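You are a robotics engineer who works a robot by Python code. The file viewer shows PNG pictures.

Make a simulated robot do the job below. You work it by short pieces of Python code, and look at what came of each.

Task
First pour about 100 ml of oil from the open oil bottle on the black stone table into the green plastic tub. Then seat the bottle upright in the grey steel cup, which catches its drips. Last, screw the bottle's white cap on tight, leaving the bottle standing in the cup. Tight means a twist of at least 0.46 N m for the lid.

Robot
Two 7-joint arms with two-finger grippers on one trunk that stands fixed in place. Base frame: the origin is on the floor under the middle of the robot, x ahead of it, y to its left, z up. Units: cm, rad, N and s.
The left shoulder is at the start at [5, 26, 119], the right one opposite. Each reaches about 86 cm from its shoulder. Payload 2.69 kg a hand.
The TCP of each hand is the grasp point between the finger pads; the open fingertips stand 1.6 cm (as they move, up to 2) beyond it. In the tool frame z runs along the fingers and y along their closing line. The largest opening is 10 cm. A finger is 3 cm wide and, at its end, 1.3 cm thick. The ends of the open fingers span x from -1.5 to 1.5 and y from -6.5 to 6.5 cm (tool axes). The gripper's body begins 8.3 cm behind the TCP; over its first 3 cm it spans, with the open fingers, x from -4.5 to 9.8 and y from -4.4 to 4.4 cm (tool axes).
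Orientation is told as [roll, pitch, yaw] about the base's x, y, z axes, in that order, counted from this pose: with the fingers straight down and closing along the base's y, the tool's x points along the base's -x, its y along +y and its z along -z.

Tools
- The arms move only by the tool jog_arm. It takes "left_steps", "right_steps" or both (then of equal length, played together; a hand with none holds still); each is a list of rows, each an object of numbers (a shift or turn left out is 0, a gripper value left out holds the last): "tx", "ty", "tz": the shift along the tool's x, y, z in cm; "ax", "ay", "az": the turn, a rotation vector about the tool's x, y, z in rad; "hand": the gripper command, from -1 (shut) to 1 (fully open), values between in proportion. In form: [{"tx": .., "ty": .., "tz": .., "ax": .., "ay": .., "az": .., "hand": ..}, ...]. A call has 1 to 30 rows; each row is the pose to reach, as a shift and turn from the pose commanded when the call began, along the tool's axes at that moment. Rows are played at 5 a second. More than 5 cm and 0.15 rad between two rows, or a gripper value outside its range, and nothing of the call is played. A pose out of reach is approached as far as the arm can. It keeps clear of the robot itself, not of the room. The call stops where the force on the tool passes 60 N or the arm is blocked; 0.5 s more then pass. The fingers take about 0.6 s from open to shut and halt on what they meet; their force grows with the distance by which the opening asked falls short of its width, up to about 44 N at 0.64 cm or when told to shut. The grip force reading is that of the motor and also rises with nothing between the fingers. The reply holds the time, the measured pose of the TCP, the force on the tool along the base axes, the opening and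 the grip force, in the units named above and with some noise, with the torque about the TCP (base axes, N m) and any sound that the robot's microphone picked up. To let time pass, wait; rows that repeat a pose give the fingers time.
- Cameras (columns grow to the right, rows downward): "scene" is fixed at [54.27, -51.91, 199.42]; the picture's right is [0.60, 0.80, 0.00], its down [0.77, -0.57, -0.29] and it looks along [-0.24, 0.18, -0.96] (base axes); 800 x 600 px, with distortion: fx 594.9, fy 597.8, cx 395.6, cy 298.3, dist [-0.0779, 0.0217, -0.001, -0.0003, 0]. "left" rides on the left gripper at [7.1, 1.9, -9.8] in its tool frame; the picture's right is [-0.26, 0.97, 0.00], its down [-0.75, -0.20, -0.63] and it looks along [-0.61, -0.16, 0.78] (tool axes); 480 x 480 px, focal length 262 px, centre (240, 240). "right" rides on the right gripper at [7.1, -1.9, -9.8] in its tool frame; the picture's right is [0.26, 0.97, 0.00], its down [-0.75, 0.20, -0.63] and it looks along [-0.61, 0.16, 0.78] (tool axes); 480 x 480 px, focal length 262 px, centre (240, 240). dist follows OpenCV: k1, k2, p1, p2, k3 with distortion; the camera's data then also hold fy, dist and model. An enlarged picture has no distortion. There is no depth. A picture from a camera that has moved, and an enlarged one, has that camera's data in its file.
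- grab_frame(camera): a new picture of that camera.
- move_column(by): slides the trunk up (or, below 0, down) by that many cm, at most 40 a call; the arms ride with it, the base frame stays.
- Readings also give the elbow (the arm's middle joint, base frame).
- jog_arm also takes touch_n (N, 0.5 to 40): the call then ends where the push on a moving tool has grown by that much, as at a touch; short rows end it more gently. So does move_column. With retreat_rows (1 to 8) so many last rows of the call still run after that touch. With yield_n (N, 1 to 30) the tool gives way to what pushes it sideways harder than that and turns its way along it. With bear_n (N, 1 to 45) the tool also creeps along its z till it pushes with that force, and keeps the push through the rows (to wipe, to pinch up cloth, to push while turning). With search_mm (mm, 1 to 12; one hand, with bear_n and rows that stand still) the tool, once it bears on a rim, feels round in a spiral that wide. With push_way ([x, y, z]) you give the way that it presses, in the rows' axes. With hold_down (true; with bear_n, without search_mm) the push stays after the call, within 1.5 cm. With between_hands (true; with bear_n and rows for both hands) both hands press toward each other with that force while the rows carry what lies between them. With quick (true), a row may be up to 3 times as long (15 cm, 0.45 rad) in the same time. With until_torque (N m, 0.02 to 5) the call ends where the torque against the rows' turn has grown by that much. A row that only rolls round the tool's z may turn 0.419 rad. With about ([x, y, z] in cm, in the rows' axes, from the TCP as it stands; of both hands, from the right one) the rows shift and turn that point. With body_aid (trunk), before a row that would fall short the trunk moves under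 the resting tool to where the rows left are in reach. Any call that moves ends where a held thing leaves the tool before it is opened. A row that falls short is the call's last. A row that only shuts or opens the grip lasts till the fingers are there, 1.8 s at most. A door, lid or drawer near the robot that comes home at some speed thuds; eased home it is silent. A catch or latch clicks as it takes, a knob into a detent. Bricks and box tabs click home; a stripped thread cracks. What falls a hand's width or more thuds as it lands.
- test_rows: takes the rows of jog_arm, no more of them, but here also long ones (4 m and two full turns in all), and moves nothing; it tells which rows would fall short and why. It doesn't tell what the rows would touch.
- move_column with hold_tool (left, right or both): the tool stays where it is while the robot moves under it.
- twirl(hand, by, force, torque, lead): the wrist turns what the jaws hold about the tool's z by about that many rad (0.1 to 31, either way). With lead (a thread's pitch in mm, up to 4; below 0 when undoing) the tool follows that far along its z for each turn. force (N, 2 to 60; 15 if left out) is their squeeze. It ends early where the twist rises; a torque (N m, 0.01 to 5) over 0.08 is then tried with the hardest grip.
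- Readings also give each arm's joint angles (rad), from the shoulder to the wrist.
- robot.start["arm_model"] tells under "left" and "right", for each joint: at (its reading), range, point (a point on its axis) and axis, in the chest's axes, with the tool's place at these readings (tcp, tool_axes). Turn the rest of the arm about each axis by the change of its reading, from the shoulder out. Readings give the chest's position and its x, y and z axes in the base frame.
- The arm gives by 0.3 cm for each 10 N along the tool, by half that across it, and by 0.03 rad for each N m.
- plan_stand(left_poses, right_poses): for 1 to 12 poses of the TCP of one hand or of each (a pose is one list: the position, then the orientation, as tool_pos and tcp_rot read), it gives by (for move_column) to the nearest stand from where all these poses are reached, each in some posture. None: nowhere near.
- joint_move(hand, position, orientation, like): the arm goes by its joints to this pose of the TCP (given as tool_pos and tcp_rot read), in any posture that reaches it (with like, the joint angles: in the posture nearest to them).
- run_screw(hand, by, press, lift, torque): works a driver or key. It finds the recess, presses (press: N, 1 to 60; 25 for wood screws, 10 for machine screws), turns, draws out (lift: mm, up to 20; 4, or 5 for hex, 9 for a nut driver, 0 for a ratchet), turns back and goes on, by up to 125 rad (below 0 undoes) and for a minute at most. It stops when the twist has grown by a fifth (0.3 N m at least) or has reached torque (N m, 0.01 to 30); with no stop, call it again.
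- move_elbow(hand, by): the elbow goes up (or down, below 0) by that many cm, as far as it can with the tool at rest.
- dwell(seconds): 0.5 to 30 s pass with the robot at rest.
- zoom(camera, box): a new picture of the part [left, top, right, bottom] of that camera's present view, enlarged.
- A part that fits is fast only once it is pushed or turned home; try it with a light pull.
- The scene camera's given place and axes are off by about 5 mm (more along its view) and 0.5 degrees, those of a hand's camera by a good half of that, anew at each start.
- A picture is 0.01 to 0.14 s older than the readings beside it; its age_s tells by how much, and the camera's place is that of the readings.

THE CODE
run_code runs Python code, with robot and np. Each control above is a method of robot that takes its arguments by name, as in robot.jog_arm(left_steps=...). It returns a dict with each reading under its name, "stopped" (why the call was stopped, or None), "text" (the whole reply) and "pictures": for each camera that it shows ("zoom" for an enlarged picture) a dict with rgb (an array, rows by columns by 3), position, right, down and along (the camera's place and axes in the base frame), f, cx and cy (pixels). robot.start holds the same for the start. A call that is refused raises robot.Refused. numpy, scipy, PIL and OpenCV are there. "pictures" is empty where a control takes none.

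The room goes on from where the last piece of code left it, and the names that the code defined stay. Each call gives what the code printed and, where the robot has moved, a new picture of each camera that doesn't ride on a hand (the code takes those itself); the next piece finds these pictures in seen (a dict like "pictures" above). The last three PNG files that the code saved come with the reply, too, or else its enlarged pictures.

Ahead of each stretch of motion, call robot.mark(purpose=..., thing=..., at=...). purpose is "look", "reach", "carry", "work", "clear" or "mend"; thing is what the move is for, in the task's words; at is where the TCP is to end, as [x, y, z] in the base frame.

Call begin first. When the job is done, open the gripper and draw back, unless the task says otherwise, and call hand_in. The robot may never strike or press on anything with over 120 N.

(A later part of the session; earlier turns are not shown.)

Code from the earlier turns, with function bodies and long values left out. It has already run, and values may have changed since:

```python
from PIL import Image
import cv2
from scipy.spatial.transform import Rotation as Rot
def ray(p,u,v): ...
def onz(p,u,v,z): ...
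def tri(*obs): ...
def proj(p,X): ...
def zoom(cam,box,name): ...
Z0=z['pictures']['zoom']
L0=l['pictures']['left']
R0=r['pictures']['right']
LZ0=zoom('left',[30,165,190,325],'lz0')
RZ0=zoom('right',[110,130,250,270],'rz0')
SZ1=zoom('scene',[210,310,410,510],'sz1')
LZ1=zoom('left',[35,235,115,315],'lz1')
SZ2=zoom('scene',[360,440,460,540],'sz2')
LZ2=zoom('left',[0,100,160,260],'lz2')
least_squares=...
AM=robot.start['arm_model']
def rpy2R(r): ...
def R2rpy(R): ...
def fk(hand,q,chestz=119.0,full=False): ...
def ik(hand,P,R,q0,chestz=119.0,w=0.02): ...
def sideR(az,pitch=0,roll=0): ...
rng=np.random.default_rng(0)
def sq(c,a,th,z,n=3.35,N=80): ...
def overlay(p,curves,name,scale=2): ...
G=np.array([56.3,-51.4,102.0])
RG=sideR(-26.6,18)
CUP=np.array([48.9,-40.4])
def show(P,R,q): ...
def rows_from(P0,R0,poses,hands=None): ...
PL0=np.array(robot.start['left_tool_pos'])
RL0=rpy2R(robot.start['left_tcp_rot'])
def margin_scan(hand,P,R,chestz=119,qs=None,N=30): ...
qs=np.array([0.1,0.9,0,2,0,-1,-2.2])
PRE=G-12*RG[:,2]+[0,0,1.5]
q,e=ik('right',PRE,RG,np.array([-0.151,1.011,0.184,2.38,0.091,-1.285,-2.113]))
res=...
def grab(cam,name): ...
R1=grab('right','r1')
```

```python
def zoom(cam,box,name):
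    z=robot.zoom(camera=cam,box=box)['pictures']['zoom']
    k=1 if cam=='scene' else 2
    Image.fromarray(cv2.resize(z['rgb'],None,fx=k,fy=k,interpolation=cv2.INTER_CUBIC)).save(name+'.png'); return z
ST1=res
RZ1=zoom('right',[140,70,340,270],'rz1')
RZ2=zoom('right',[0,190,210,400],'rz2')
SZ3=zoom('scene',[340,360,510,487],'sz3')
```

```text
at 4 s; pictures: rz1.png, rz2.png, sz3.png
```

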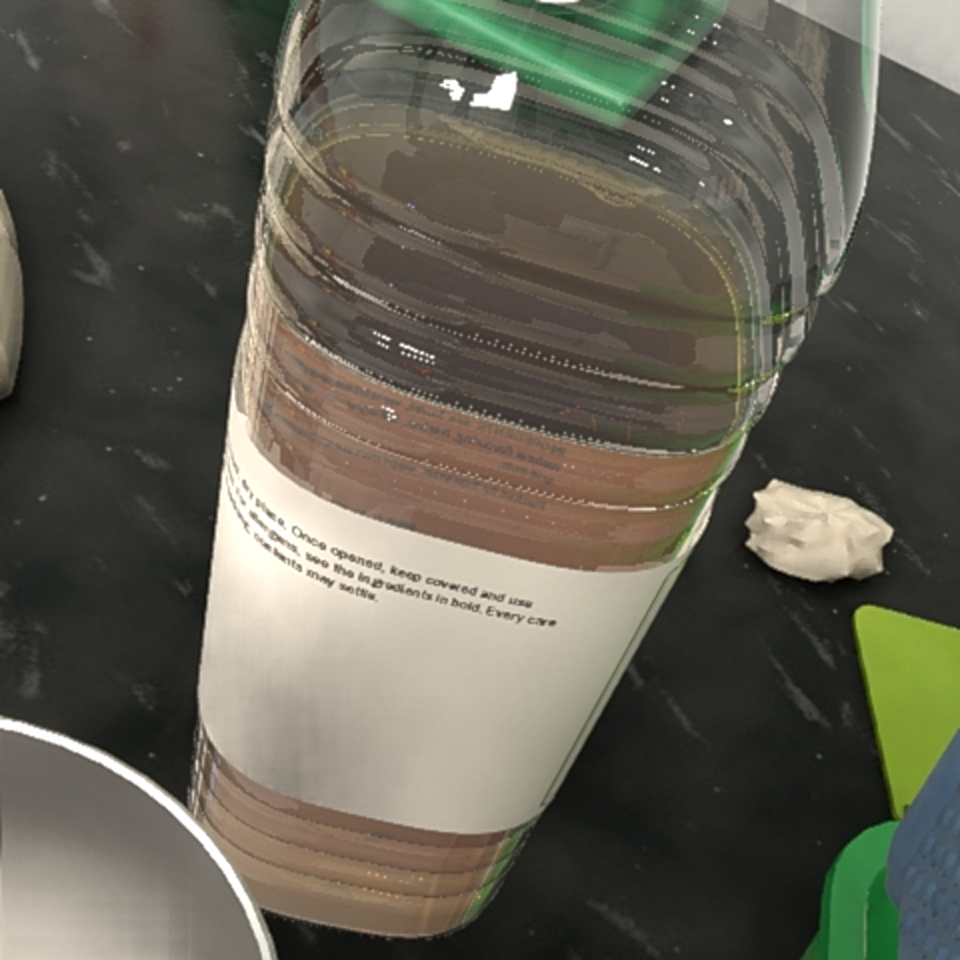

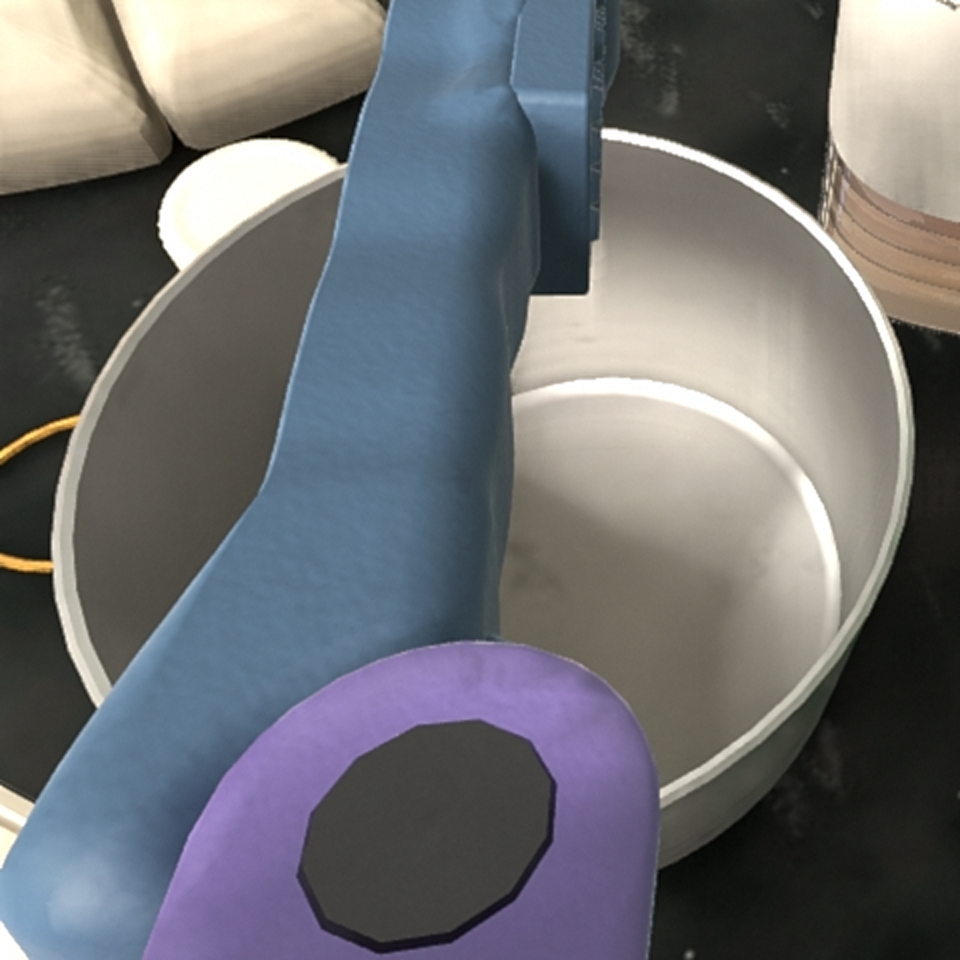

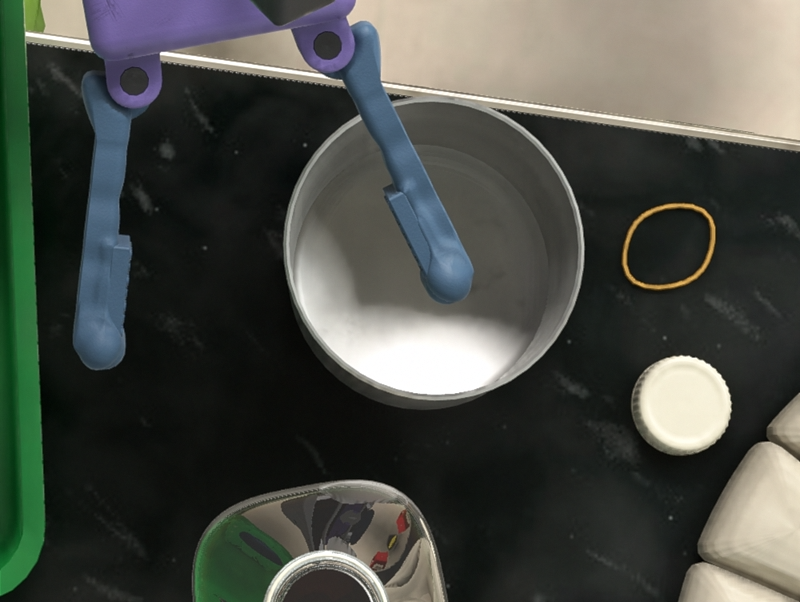

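```python
def corr(p,d):
    A=np.stack([p['right'],p['down'],p['along']],1);U,_,Vt=np.linalg.svd(A);A=U@Vt
    q=dict(p);q['position']=np.array(p['position'])+A@d[:3]
    B=A@Rot.from_rotvec(d[3:]).as_matrix();q['right'],q['down'],q['along']=B.T
    return q
h=lambda L:(np.array(L,float)+0.5)/2-0.5
def onzN(p,uv,z):
    uv=np.array(uv,float);x=(uv[:,0]-p['cx'])/p['f'];y=(uv[:,1]-p['cy'])/p['f']
    d=np.outer(x,p['right'])+np.outer(y,p['down'])+p['along']
    return p['position']+d*((z-p['position'][2])/d[:,2])[:,None]
def sqres(P,c,a,th,n=3.35):
    d=(P[:,:2]-c)@np.array([[np.cos(th),-np.sin(th)],[np.sin(th),np.cos(th)]])
    return ((np.abs(d[:,0]/a)**n+np.abs(d[:,1]/a)**n)**(1/n)-1)*a
def rayres(p,uv,X):
    o,d=ray(p,*uv);return np.cross(X-o,d)
cupobs=[('r',RZ2,h([(64,540),(75,450),(115,365),(165,297),(230,235),(300,190),(620,136),(700,158),(790,210),(850,275),(893,355),(906,440),(893,540),(855,620),(790,705),(720,765),(670,795),(98,690),(72,620)])),
('s',SZ3,[(286,250),(583,250),(435,100),(435,398)]),
('l',LZ0,[(179,138),(190,110),(215,98),(240,96),(270,104),(300,123),(318,147),(186,163),(205,187),(230,203),(250,210)]),
('r',RZ0,[(138,205),(150,170),(185,145),(225,138),(270,147),(310,176),(335,212),(342,245),(330,283),(295,308),(255,315),(205,302),(165,272),(145,240)])]
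ltop=[('r',RZ1,h([(250,445),(290,480),(340,508),(420,533),(500,552),(560,565),(620,572),(660,567)])),('l',LZ1,[(200,86),(230,81),(280,87),(330,101),(370,121),(395,148),(406,185),(409,215)])]
lbot=[('r',RZ1,h([(205,735),(240,770),(290,795),(360,813),(430,830),(480,834),(520,825)]))]
outl=[(228,250),(233,210),(255,178),(300,155),(360,141),(430,131),(480,140),(515,170),(537,225),(550,290),(558,350),(550,400),(520,437),(470,458),(410,472),(340,479),(300,470),(268,440),(248,400),(235,330)]
ptsobs={'band':[('s',Z0,(524,154)),('l',LZ0,(409.5,123)),('r',RZ0,(385,255.5))],
'cap':[('s',Z0,(533,255)),('l',LZ0,(393.5,185)),('r',RZ0,(316,315))],
'mouth':[('s',SZ2,(396.5,308)),('l',LZ0,(70,432))]}
PR1=np.array(ST1['right_tool_pos']);RR1=rpy2R(ST1['right_tcp_rot'])
def BA(x):
    D={'s':x[0:6],'l':x[6:12],'r':x[12:18]};r=[]
    r+=list(D['s']/[.4,.4,.8,.006,.006,.006])+list(D['l']/[.25,.25,.4,.004,.004,.004])+list(D['r']/[.25,.25,.4,.004,.004,.004])
    cup=x[18:22];b=x[22:28];hg=x[28:31]
    for c,p,uv in cupobs: r+=list((np.linalg.norm(onzN(corr(p,D[c]),uv,cup[2])[:,:2]-cup[:2],axis=1)-cup[3])/0.08)
    for c,p,uv in ltop: r+=list(sqres(onzN(corr(p,D[c]),uv,b[4]),b[:2],b[2],b[3])/0.1)
    for c,p,uv in lbot: r+=list(sqres(onzN(corr(p,D[c]),uv,b[5]),b[:2],b[2],b[3])/0.1)
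    r+=list(sqres(onzN(corr(SZ2,D['s']),outl,b[4]+4.7),b[:2],b[2],b[3])/0.08)
    for i,(k,ob) in enumerate(ptsobs.items()):
        for c,p,uv in ob: r+=list(rayres(corr(p,D[c]),uv,x[31+3*i:34+3*i])/0.08)
    for sg,us,ur,ul in ((-1,(327,45),h((187,745)),(112,398)),(1,(134,81),h((776,813)),(382,367))):
        X=PR1+RR1@(hg*[1,sg,1])
        r+=list(rayres(corr(SZ3,D['s']),us,X)/0.06)+list(rayres(corr(R1,D['r']),ur,X)/0.03)+list(rayres(corr(L0,D['l']),ul,PL0+RL0@(hg*[1,sg,1]))/0.03)
    return np.array(r)
x0=np.r_[np.zeros(18),49,-40.4,98.2,5.3,56.3,-51.4,4,1.107,103,95,1.5,3.2,-7,53.7,-32,89.3,58.8,-35.6,90.6,56.2,-51.5,116.6]
o=least_squares(BA,x0);x=o.x;print(o.cost,len(o.fun));sd=np.sqrt(np.diag(np.linalg.inv(o.jac.T@o.jac)))
for n,a,b in (('s',0,6),('l',6,12),('r',12,18),('cup',18,22),('bottle',22,28),('hinge',28,31),('band',31,34),('cap',34,37),('mouth',37,40)): print(n,x[a:b],sd[a:b])
D={'s':x[0:6],'l':x[6:12],'r':x[12:18]};B=x[22:28].copy()
overlay(corr(R1,D['r']),[(sq(B[:2],B[2],B[3],zz),col) for zz,col in [(89,(255,0,0)),(B[5],(0,255,0)),(B[4],(0,0,255)),(105,(255,0,0)),(108,(0,255,0))]],'ov')
```

```text
29.672080835600436 151
s [-0.279 -0.351 -0.434  0.006 -0.003  0.002] [0.257 0.307 0.481 0.003 0.003 0.003]
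l [-0.038 -0.096 -0.136  0.003  0.003  0.003] [0.061 0.092 0.235 0.002 0.001 0.003]
r [-0.081  0.116  0.367 -0.001 -0.002 -0.006] [0.058 0.088 0.233 0.002 0.002 0.003]
cup [ 48.169 -40.288  99.169   5.324] [0.151 0.054 0.222 0.02 ]
bottle [ 55.635 -51.214   3.979   1.099 103.267  95.319] [0.175 0.091 0.028 0.018 0.224 0.259]
hinge [ 1.046  3.188 -7.296] [0.189 0.046 0.198]
band [ 53.121 -31.857  89.972] [0.181 0.081 0.28 ]
cap [ 58.118 -35.45   91.249] [0.192 0.082 0.28 ]
mouth [ 55.634 -51.273 116.783] [0.185 0.118 0.234]
at 4 s; pictures: ov.png
```

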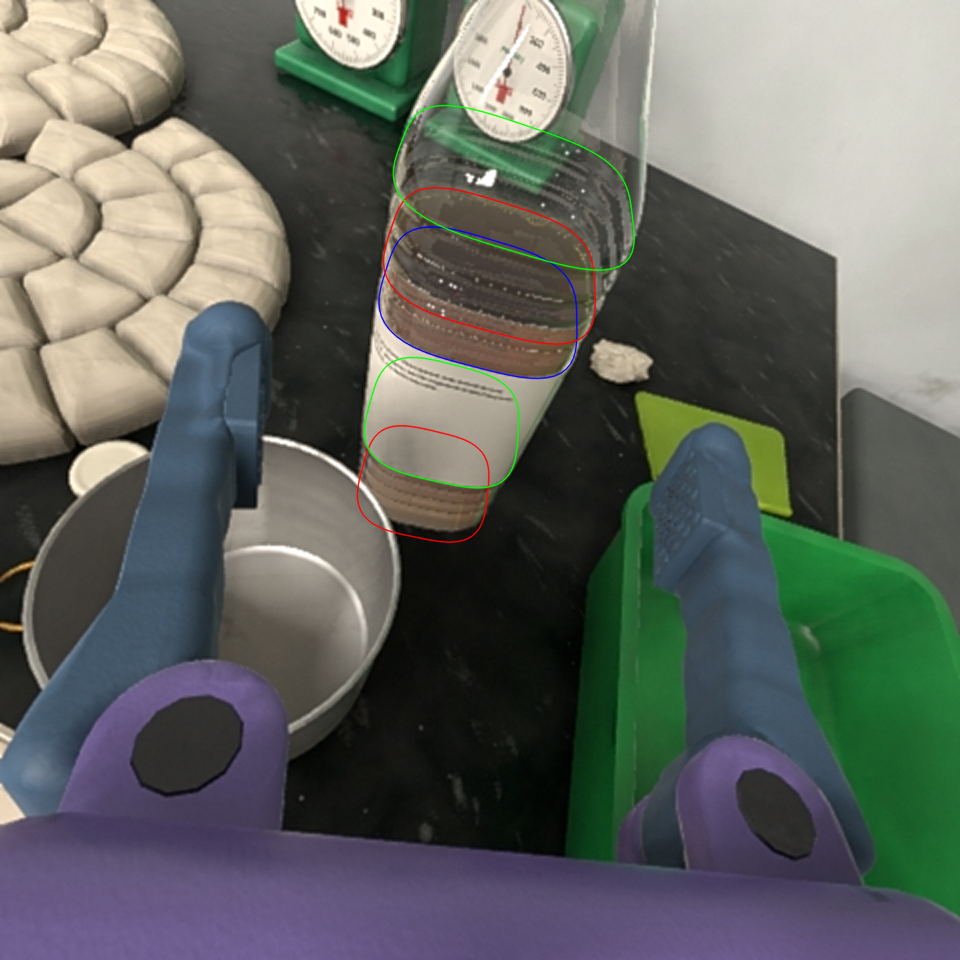

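```python
from scipy.spatial.transform import Slerp
CMD={'right':(PRE.copy(),RG.copy()),'left':(PL0.copy(),RL0.copy())}
def meas(res,hand): return np.array(res[hand+'_tool_pos']),rpy2R(res[hand+'_tcp_rot'])
def ease(s): return s*s*(3-2*s)
def slerp(R0,R1,s): return R0@Rot.from_rotvec(s*Rot.from_matrix(R0.T@R1).as_rotvec()).as_matrix()
def line(A,Bp,n,e=ease): return [(A[0]+(np.array(Bp[0])-A[0])*e(k/n),slerp(A[1],Bp[1],e(k/n))) for k in range(1,n+1)]
def brief(res,hand='right'):
    print('\n'.join(t for t in res['text'].split('\n') if not t.startswith(('left' if hand=='right' else 'right' if hand=='left' else '#','chest axes','trunk travel'))))
def go(hand,poses,hands=None,**kw):
    global LAST
    res=robot.jog_arm(**{hand+'_steps':rows_from(*CMD[hand],poses,hands)},**kw)
    CMD[hand]=(np.array(poses[-1][0]),poses[-1][1]) if res['stopped'] is None else meas(res,hand)
    LAST=res;return res
def test(hand,poses): return robot.test_rows(**{hand+'_steps':rows_from(*CMD[hand],poses)})['text']
def mark(p,t,at): robot.mark(purpose=p,thing=t,at=[float(v) for v in at])
TABLE=89.85;CUP=np.array([48.17,-40.29]);BOT=np.array([55.63,-51.23])
RG=sideR(-26.8,18);G=np.r_[BOT,102.6]+0.8*RG[:,2]
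poses=line(CMD['right'],(G,RG),9);print(test('right',poses))
mark('reach','oil bottle',G)
res=go('right',poses+[(G,RG)]*2,[1]*9+[1,0.4]);brief(res);print(G)
R2=grab('right','r2')
```

```text
every row is in reach
clock: 7.2
right_tool_pos: [56.26, -51.54, 102.35]
right_tcp_rot: [0.009, 1.263, 2.679]
right_ft_force: [0.7, 2.8, 0.3]
right_mean force: [0.56, 0.85, 0.41]
right_torque: [-0.04, -0.03, 0.0]
right_gripper_width: 7.91
right_grasp_force: 35.4
right_joint angles: [0.169, 1.08, -0.192, 1.976, 0.038, -1.037, -1.997]
right_elbow: [9.52, -54.68, 103.55]
right joints allow a turn about the tool's z of: [3.142, -1.396]
chest position: [0.02, 0.02, 118.94]
[ 56.309 -51.573 102.353]
at 7 s; pictures: scene, r2.png
```

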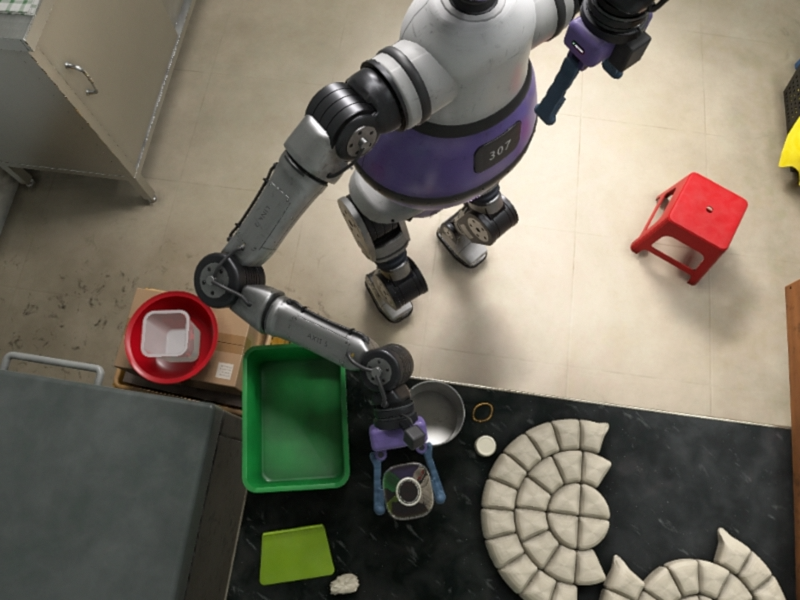

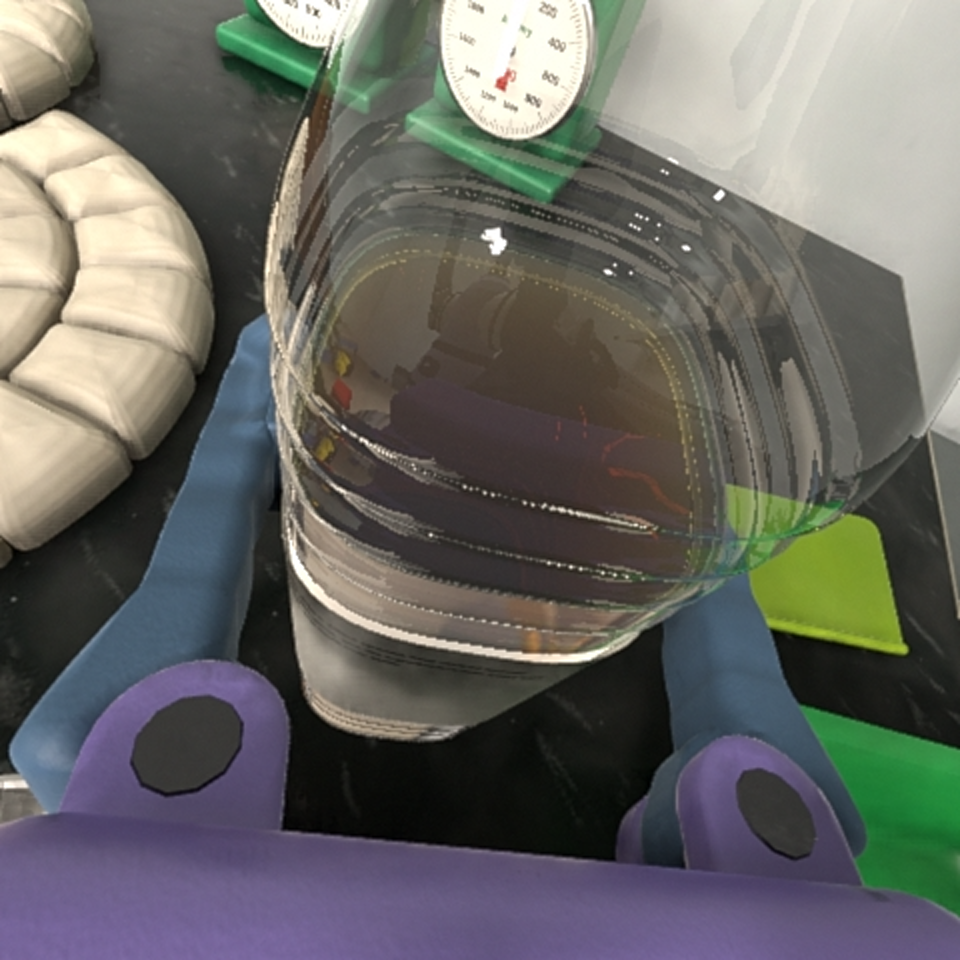

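```python
ST2=res
# bottle profile (height above base, half width, exponent)
PROF=np.array([[0,3.5,3.35],[0.6,3.95,3.35],[18.3,3.95,3.35],[19.3,3.8,3.1],[20.5,3.35,2.8],[22,2.6,2.4],[23.5,1.75,2.1],[24.3,1.45,2],[26.95,1.45,2]])
def prof(hh): return np.interp(hh,PROF[:,0],PROF[:,1]),np.interp(hh,PROF[:,0],PROF[:,2])
cur=[(sq(BOT,a,B[3],TABLE+hh,n),(255,0,0)) for hh,a,n in PROF[2:]]
overlay(corr(LZ1,D['l']),cur+[(sq(BOT,3.85,B[3],105.3),(0,255,0))],'ov')
overlay(corr(R2,D['r']),[(sq(BOT,3.85,B[3],105.3),(0,255,0)),(sq(BOT,3.98,B[3],B[4]),(0,0,255)),(sq(BOT,3.98,B[3],B[5]),(0,0,255))],'ov2')
SZ4=zoom('scene',[340,400,500,530],'sz4')
g=np.mgrid[-4:4:0.1,-4:4:0.1,0.15:26.95:0.1].reshape(3,-1).T+rng.uniform(0,0.1,(80*80*268,3))
a,n=prof(g[:,2]);VOX=g[(np.abs(g[:,0])**n+np.abs(g[:,1])**n)**(1/n)<a-0.08]
print('total',len(VOX)*1e-3,'oil',(VOX[:,2]<105.3-TABLE).sum()*1e-3)
def held(up,head=0):
    lip=26.95*up[2]-1.33*np.hypot(up[0],up[1]);return (VOX@up<lip+head).sum()*1e-3
for t in range(72,88):
    up=np.array([np.sin(np.radians(t))*0.27,np.sin(np.radians(t))*0.963,np.cos(np.radians(t))]);print(t,round(held(up)),round(held(up,0.2)),round(held(up,0.5)))
Sc=corr(SZ1,D['s'])
print('tub corner', tri((Sc,511,517),(corr(LZ2,D['l']),158,389),(corr(R0,D['r']),80,168)),tri((Sc,497,103),(corr(LZ2,D['l']),118,108),(corr(R0,D['r']),159,62)))
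TUB=np.array([onz(Sc,u,v,97.2) for u,v in [(203,105),(508,90),(522,530),(197,549)]]);print(TUB,TUB.mean(0))
print(np.array([onz(Sc,u,v,90.1) for u,v in [(258,152),(490,143),(502,495),(258,512)]]))
```

```text
total 1168.672 oil 824.75
72 1039 1057 1081
73 1023 1042 1069
74 1005 1025 1054
75 984 1006 1038
76 960 985 1019
77 933 959 997
78 900 929 971
79 862 894 940
80 819 853 903
81 774 809 861
82 727 763 816
83 679 715 770
84 631 667 722
85 582 619 674
86 534 570 625
87 485 521 576
tub corner (array([ 48.628, -58.781,  96.542]), [0.07, 0.15, 0.18]) (array([ 28.801, -45.911,  96.504]), [0.17, 0.07, 0.23])
[[ 18.614 -59.891  97.2  ]
 [ 28.76  -44.804  97.2  ]
 [ 49.655 -58.65   97.2  ]
 [ 39.705 -73.638  97.2  ]] [ 34.183 -59.246  97.2  ]
[[ 20.831 -59.281  90.1  ]
 [ 29.144 -47.206  90.1  ]
 [ 47.025 -58.912  90.1  ]
 [ 39.123 -71.104  90.1  ]]
at 7 s; pictures: ov.png, ov2.png, sz4.png
```

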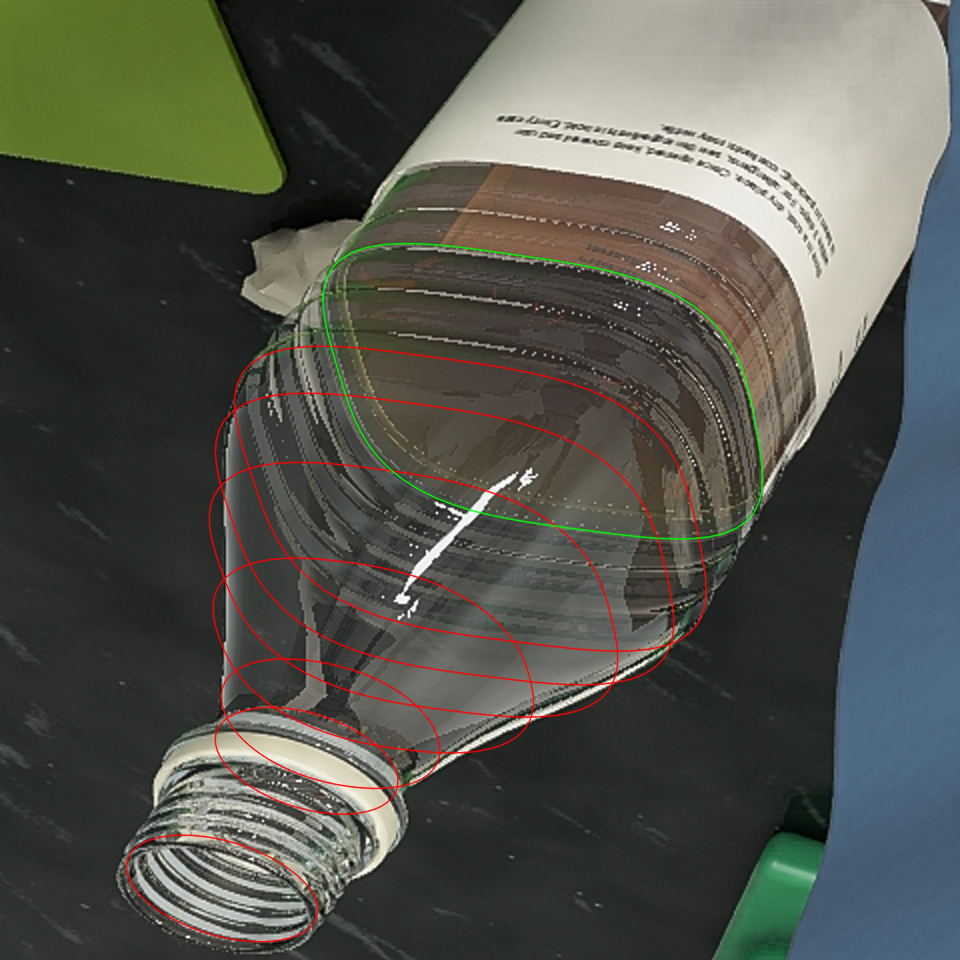

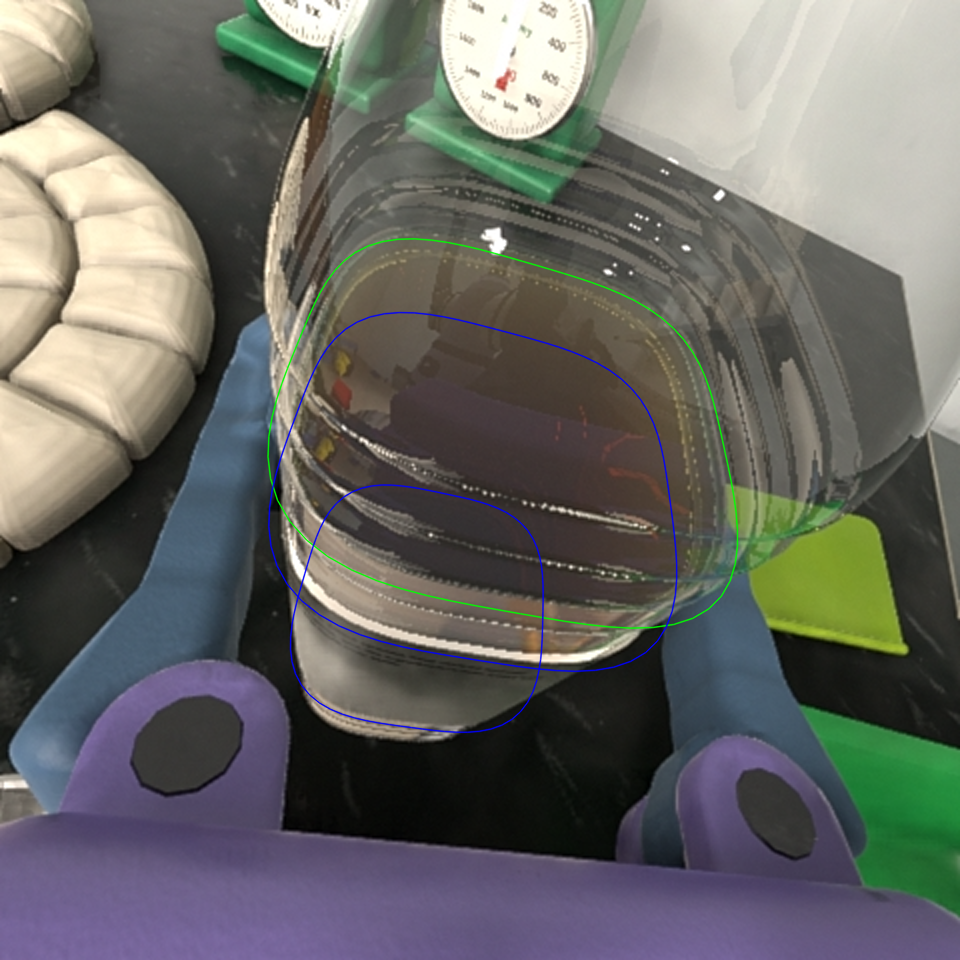

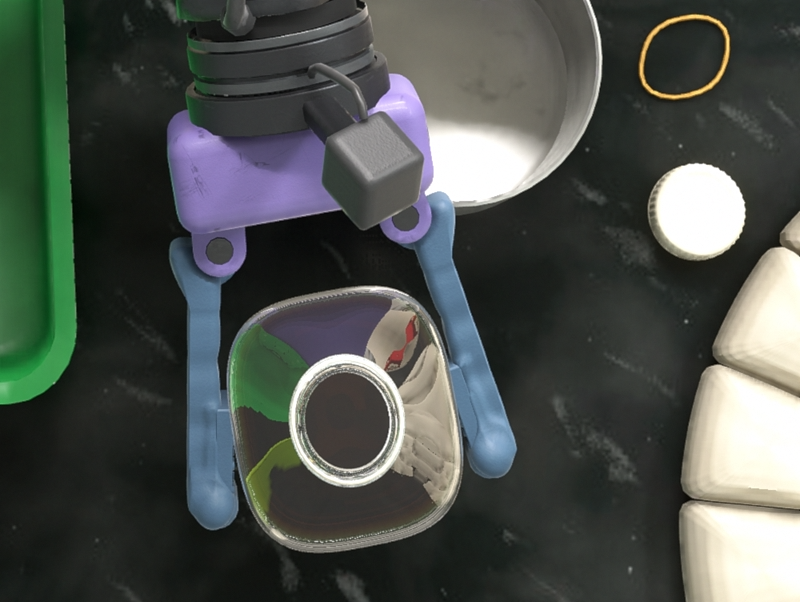

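```python
Pm,Rm=meas(ST2,'right')
BASE_T=Rm.T@(np.r_[BOT,TABLE]-Pm)
RB_T=Rm.T@Rot.from_euler('z',np.radians(-26.8)).as_matrix()
BP=np.concatenate([sq((0,0),prof(hh)[0]+0.05,0,hh,prof(hh)[1],40) for hh in np.r_[0,0.6:26.9:0.8,26.95]])
def box(x0,x1,y0,y1,z0,z1,n=7): return np.mgrid[x0:x1:n*1j,y0:y1:n*1j,z0:z1:n*1j].reshape(3,-1).T
GP=np.concatenate([box(-1.5,1.5,3.5,5.8,-8,2),box(-1.5,1.5,-5.8,-3.5,-8,2),box(-4.5,9.8,-4.5,4.5,-12,-8.3),box(-4.5,4.5,-4.5,4.5,-25,-12)])
TC=TUB.mean(0)[:2];TL=(TUB[2]+TUB[3]-TUB[0]-TUB[1])[:2];TL/=np.linalg.norm(TL);TS=np.array([-TL[1],TL[0]])
def d_cup(X): 
    a=np.linalg.norm(X[:,:2]-CUP,axis=1)-5.42;b=X[:,2]-99.2
    return (np.hypot(np.maximum(a,0),np.maximum(b,0))+np.minimum(np.maximum(a,b),0)).min()
def d_tub(X):
    q=np.stack([np.abs((X[:,:2]-TC)@TL)-12.6,np.abs((X[:,:2]-TC)@TS)-9.1,X[:,2]-96.8],1)
    return (np.linalg.norm(np.maximum(q,0),axis=1)+np.minimum(q.max(1),0)).min()
def binfo(P,R):
    Rb=R@RB_T;base=P+R@BASE_T;up=Rb[:,2];m=base+26.95*up
    dn=np.array([0,0,-1.])+up*up[2];dn/=max(np.linalg.norm(dn),1e-6);lip=m+1.4*dn
    return base,up,lip,Rb
def report(poses):
    for P,R in poses:
        base,up,lip,Rb=binfo(P,R);X=base+BP@Rb.T;Y=P+GP@R.T
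        print(P,'tilt %.1f'%np.degrees(np.arccos(min(1,up[2]))),'lip L %.1f S %.1f z %.1f'%((lip[:2]-TC)@TL,(lip[:2]-TC)@TS,lip[2]),'| table %.1f cup %.1f tub %.1f | hand cup %.1f tub %.1f'%(X[:,2].min()-TABLE,d_cup(X),d_tub(X),d_cup(Y),d_tub(Y)))
AZP=-42
LIP=np.r_[TC+3.5*TL+1.0*TS,103.6]
def pourpose(roll,lip=LIP):
    R=sideR(AZP,18,roll);return lip-binfo(np.zeros(3),R)[2],R
PP=pourpose(86)[0];print(PP)
def bez(pts,s):
    pts=[np.array(p,float) for p in pts]
    while len(pts)>1: pts=[a+(b-a)*s for a,b in zip(pts[:-1],pts[1:])]
    return pts[0]
cl=lambda s:min(1,max(0,s))
N=24;PA=PP+[-0.3,-0.3,0.3]
path1=[(bez([G,G+[0.3,-0.6,5],PA+[3.5,-1.5,2.5],PA],ease(k/N)),sideR(-26.8+(AZP+26.8)*ease(cl((k-3)/14)),18,70*ease(cl((k-4)/(N-4))))) for k in range(1,N+1)]
report(path1);report([(PP,sideR(AZP,18,r_)) for r_ in (75,80,85,88,92)])
RC=sideR(-68,18);PC=np.r_[CUP,TABLE+0.3]-RC@BASE_T
print(test('right',path1[::3]+[(PP,sideR(AZP,18,90)),(PP+[1,0,4],sideR(AZP,18,50)),(PP+[1,3,12],sideR(-55,18,0)),(PC+[0,0,11.5],RC),(PC,RC),(PC-9*RC[:,2],RC)]))
```

```text
[ 50.253 -53.19  102.571]
[ 56.313 -51.582 102.428] tilt 0.4 lip L 15.0 S 18.0 z 116.9 | table 0.1 cup 3.4 tub 5.3 | hand cup 1.5 tub 5.5
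[ 56.323 -51.611 102.64 ] tilt 0.4 lip L 15.0 S 18.0 z 117.1 | table 0.3 cup 3.4 tub 5.3 | hand cup 1.7 tub 5.7
[ 56.329 -51.662 102.959] tilt 0.4 lip L 15.1 S 18.0 z 117.4 | table 0.6 cup 3.4 tub 5.2 | hand cup 2.0 tub 5.9
[ 56.32  -51.74  103.352] tilt 0.4 lip L 15.1 S 17.9 z 117.8 | table 1.0 cup 3.5 tub 5.2 | hand cup 2.4 tub 6.2
[ 56.284 -51.849 103.78 ] tilt 0.7 lip L 14.6 S 16.9 z 118.2 | table 1.4 cup 3.5 tub 5.1 | hand cup 2.9 tub 6.5
[ 56.209 -51.992 104.21 ] tilt 2.1 lip L 14.2 S 16.2 z 118.6 | table 1.7 cup 3.5 tub 5.2 | hand cup 3.4 tub 6.8
[ 56.083 -52.167 104.607] tilt 4.2 lip L 14.0 S 15.5 z 118.9 | table 2.0 cup 3.4 tub 5.3 | hand cup 3.8 tub 6.9
[ 55.9   -52.373 104.946] tilt 7.1 lip L 13.9 S 14.5 z 119.1 | table 2.3 cup 3.3 tub 5.5 | hand cup 4.3 tub 6.8
[ 55.655 -52.601 105.207] tilt 10.6 lip L 13.6 S 13.3 z 119.2 | table 2.4 cup 3.3 tub 5.7 | hand cup 4.5 tub 6.6
[ 55.346 -52.843 105.375] tilt 14.6 lip L 13.3 S 12.1 z 119.0 | table 2.5 cup 3.3 tub 5.9 | hand cup 4.7 tub 6.3
[ 54.978 -53.087 105.447] tilt 18.9 lip L 12.8 S 10.7 z 118.7 | table 2.6 cup 3.2 tub 6.0 | hand cup 4.7 tub 5.8
[ 54.556 -53.319 105.424] tilt 23.6 lip L 12.2 S 9.3 z 118.1 | table 2.7 cup 3.2 tub 6.0 | hand cup 4.6 tub 5.2
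[ 54.09  -53.526 105.314] tilt 28.5 lip L 11.5 S 7.9 z 117.4 | table 2.8 cup 3.2 tub 5.9 | hand cup 4.2 tub 4.7
[ 53.591 -53.698 105.128] tilt 33.4 lip L 10.6 S 6.6 z 116.5 | table 2.9 cup 3.1 tub 5.7 | hand cup 3.9 tub 4.1
[ 53.074 -53.824 104.884] tilt 38.4 lip L 9.8 S 5.3 z 115.4 | table 3.0 cup 3.0 tub 5.5 | hand cup 3.4 tub 3.7
[ 52.552 -53.9   104.598] tilt 43.2 lip L 8.9 S 4.3 z 114.2 | table 3.2 cup 2.9 tub 5.2 | hand cup 2.9 tub 3.3
[ 52.041 -53.924 104.291] tilt 47.9 lip L 8.0 S 3.3 z 113.0 | table 3.4 cup 2.7 tub 4.9 | hand cup 2.5 tub 2.9
[ 51.557 -53.902 103.98 ] tilt 52.2 lip L 7.3 S 2.6 z 111.8 | table 3.6 cup 2.4 tub 4.5 | hand cup 2.1 tub 2.6
[ 51.113 -53.841 103.683] tilt 56.1 lip L 6.5 S 2.0 z 110.7 | table 3.8 cup 2.2 tub 4.2 | hand cup 1.7 tub 2.2
[ 50.724 -53.755 103.415] tilt 59.6 lip L 5.9 S 1.5 z 109.6 | table 4.0 cup 1.9 tub 3.9 | hand cup 1.5 tub 1.8
[ 50.402 -53.66  103.19 ] tilt 62.4 lip L 5.3 S 1.2 z 108.8 | table 4.2 cup 1.7 tub 3.6 | hand cup 1.2 tub 1.5
[ 50.16  -53.573 103.018] tilt 64.5 lip L 4.9 S 1.0 z 108.1 | table 4.4 cup 1.6 tub 3.4 | hand cup 1.1 tub 1.3
[ 50.007 -53.512 102.909] tilt 65.9 lip L 4.6 S 0.9 z 107.7 | table 4.5 cup 1.5 tub 3.3 | hand cup 1.0 tub 1.2
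[ 49.953 -53.49  102.871] tilt 66.3 lip L 4.6 S 0.8 z 107.5 | table 4.5 cup 1.4 tub 3.2 | hand cup 0.9 tub 1.2
[ 50.253 -53.19  102.571] tilt 71.0 lip L 4.3 S 1.1 z 106.1 | table 5.0 cup 1.4 tub 2.9 | hand cup 0.7 tub 1.8
[ 50.253 -53.19  102.571] tilt 75.6 lip L 3.9 S 1.0 z 105.0 | table 5.8 cup 1.7 tub 2.7 | hand cup 1.0 tub 2.3
[ 50.253 -53.19  102.571] tilt 80.2 lip L 3.6 S 1.0 z 103.8 | table 6.7 cup 1.9 tub 2.5 | hand cup 1.3 tub 2.8
[ 50.253 -53.19  102.571] tilt 83.0 lip L 3.4 S 1.0 z 103.1 | table 7.2 cup 2.1 tub 2.2 | hand cup 1.5 tub 3.1
[ 50.253 -53.19  102.571] tilt 86.6 lip L 3.1 S 1.2 z 102.2 | table 7.9 cup 2.4 tub 2.0 | hand cup 1.2 tub 3.4
every row is in reach
at 7 s; pictures: scene
```

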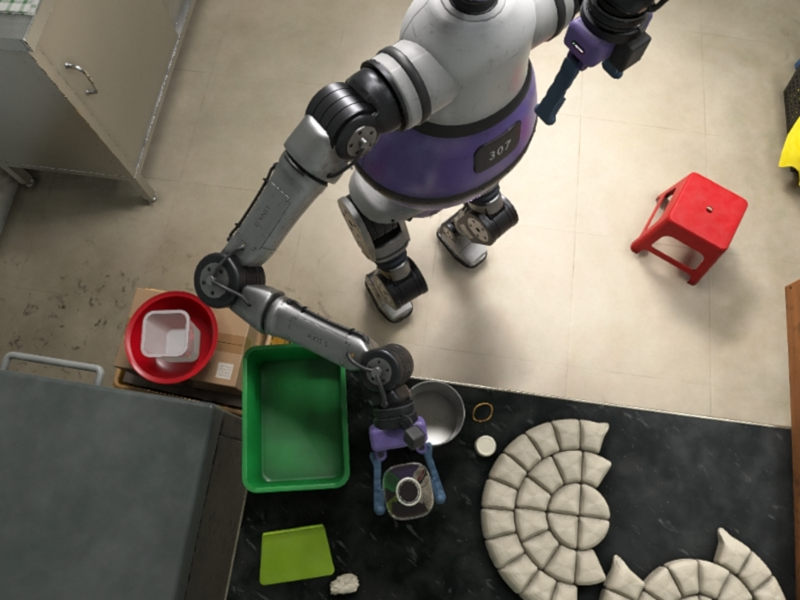

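```python
LIP=np.r_[TC+3.5*TL+0.8*TS,104.3];PP=pourpose(86,LIP)[0]
mark('carry','oil bottle',PP)
GL=G+[0,-0.3,2.8]
res=go('right',line((G,RG),(GL,RG),6),[-1]*6);brief(res)
res=robot.dwell(seconds=3);brief(res);ST3=res
R3=grab('right','r3')
```

```text
clock: 9.4
right_tool_pos: [56.4, -51.91, 105.2]
right_tcp_rot: [0.009, 1.254, 2.676]
right_ft_force: [-0.3, -0.3, -7.3]
right_torque: [-0.01, -0.09, -0.03]
right_gripper_width: 7.64
right_grasp_force: 39.7
right_joint angles: [0.218, 1.107, -0.169, 1.993, 0.126, -1.079, -2.053]
right_elbow: [10.34, -55.29, 104.96]
right joints allow a turn about the tool's z of: [3.142, -1.222]
chest position: [-0.04, -0.06, 119.12]
clock: 12.4
right_tool_pos: [56.4, -51.91, 105.19]
right_tcp_rot: [0.009, 1.254, 2.676]
right_ft_force: [-0.5, 0.4, -7.5]
right_mean force: [0.05, 0.05, -7.65]
right_torque: [-0.04, -0.05, 0.01]
right_gripper_width: 7.64
right_grasp_force: 38.9
right_joint angles: [0.216, 1.107, -0.169, 1.993, 0.126, -1.079, -2.053]
right_elbow: [10.34, -55.29, 104.96]
chest position: [-0.04, -0.06, 119.12]
at 12 s; pictures: scene, r3.png
```

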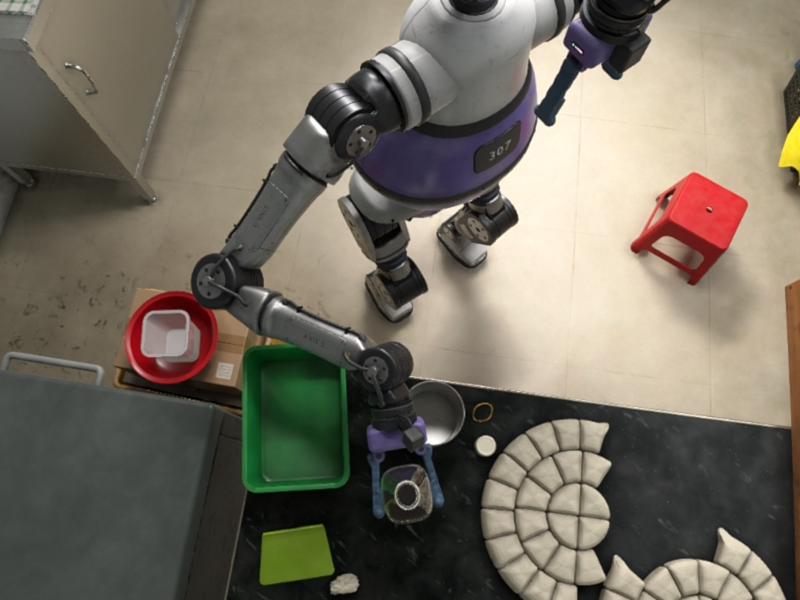

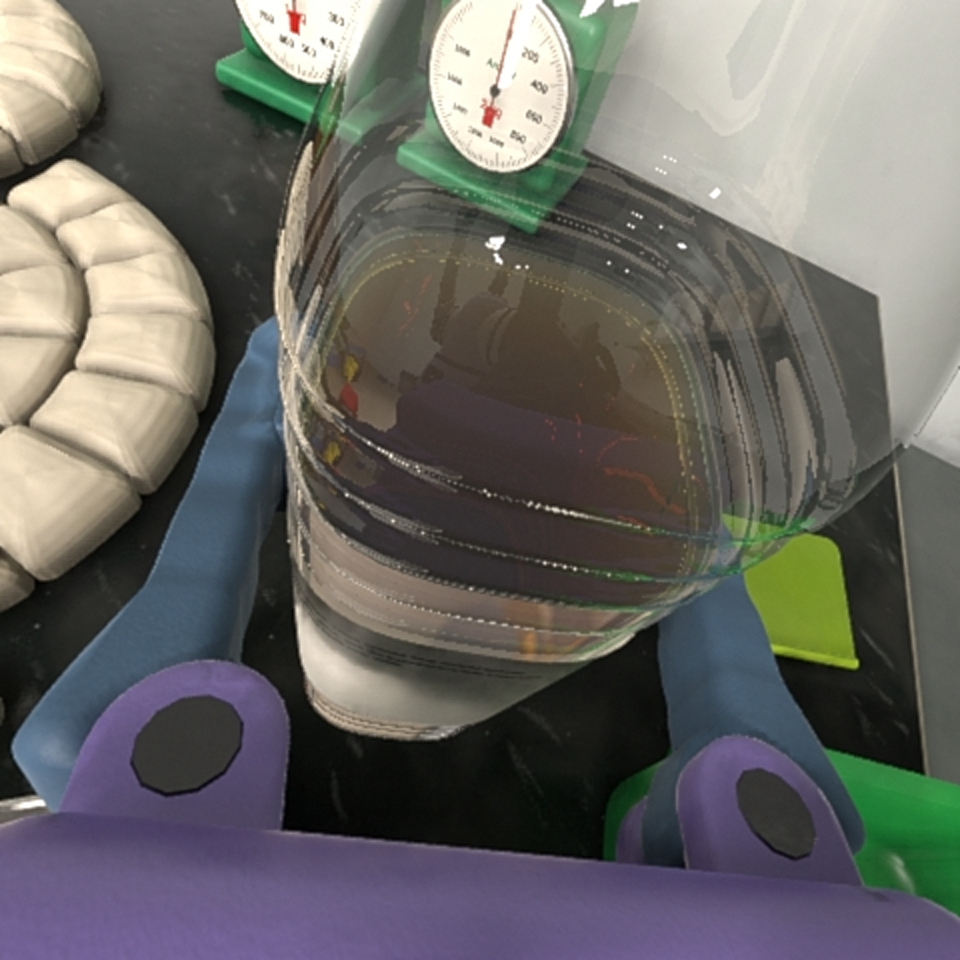

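```python
N=22;PA=PP+[-0.3,-0.3,0.3]
path1=[(bez([GL,GL+[-0.3,-0.8,1.2],PA+[3.0,-1.2,1.5],PA],ease(k/N)),sideR(-26.8+(AZP+26.8)*ease(cl(k/16)),18,70*ease(k/N))) for k in range(1,N+1)]
report(path1[2::3]+path1[-1:])
mark('carry','oil bottle',PA)
res=go('right',path1);brief(res)
W0=[]
for i in range(3):
    res=robot.dwell(seconds=1);W0.append(res['right_mean force']);print(res['clock'],res['right_mean force'],res['right_torque'])
ST4=res
R4=grab('right','r4');SZ5=zoom('scene',[230,330,490,530],'sz5');LZ5=zoom('left',[0,120,200,320],'lz5')
```

```text
[ 56.242 -52.005 105.317] tilt 3.6 lip L 14.2 S 15.9 z 119.7 | table 2.8 cup 3.4 tub 5.5 | hand cup 4.5 tub 7.7
[ 55.877 -52.421 105.576] tilt 12.3 lip L 13.8 S 13.2 z 119.4 | table 2.8 cup 3.2 tub 6.3 | hand cup 4.9 tub 7.0
[ 54.982 -53.071 105.585] tilt 24.5 lip L 12.6 S 9.5 z 118.2 | table 2.9 cup 3.2 tub 6.6 | hand cup 4.6 tub 5.7
[ 53.58  -53.702 105.21 ] tilt 37.9 lip L 10.4 S 5.7 z 115.8 | table 3.3 cup 3.1 tub 6.0 | hand cup 3.6 tub 4.2
[ 51.984 -54.002 104.579] tilt 50.7 lip L 7.8 S 2.9 z 112.7 | table 4.0 cup 2.7 tub 5.1 | hand cup 2.6 tub 3.1
[ 50.63  -53.897 103.957] tilt 60.7 lip L 5.8 S 1.2 z 109.9 | table 4.7 cup 2.0 tub 4.3 | hand cup 1.9 tub 2.2
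[ 49.898 -53.678 103.598] tilt 66.0 lip L 4.6 S 0.7 z 108.3 | table 5.2 cup 1.5 tub 3.8 | hand cup 1.6 tub 1.7
[ 49.844 -53.657 103.571] tilt 66.3 lip L 4.6 S 0.6 z 108.2 | table 5.2 cup 1.5 tub 3.8 | hand cup 1.6 tub 1.6
clock: 17.3
right_tool_pos: [49.88, -53.64, 103.56]
right_tcp_rot: [-1.236, 0.332, 0.95]
right_ft_force: [-0.5, -0.2, -6.2]
right_torque: [-0.15, 0.18, -0.04]
right_gripper_width: 7.64
right_grasp_force: 40.5
right_joint angles: [0.086, 0.559, 0.208, 2.135, -0.208, -1.295, -1.218]
right_elbow: [9.23, -43.74, 91.53]
right joints allow a turn about the tool's z of: [1.571, -2.618]
chest position: [-0.04, -0.06, 119.1]
18.3 [0.12, 0.13, -7.69] [-0.19, 0.14, 0.0]
19.3 [0.07, 0.0, -7.46] [-0.21, 0.15, 0.02]
20.3 [-0.07, 0.08, -7.52] [-0.19, 0.17, 0.03]
at 20 s; pictures: scene, r4.png, sz5.png, lz5.png
```

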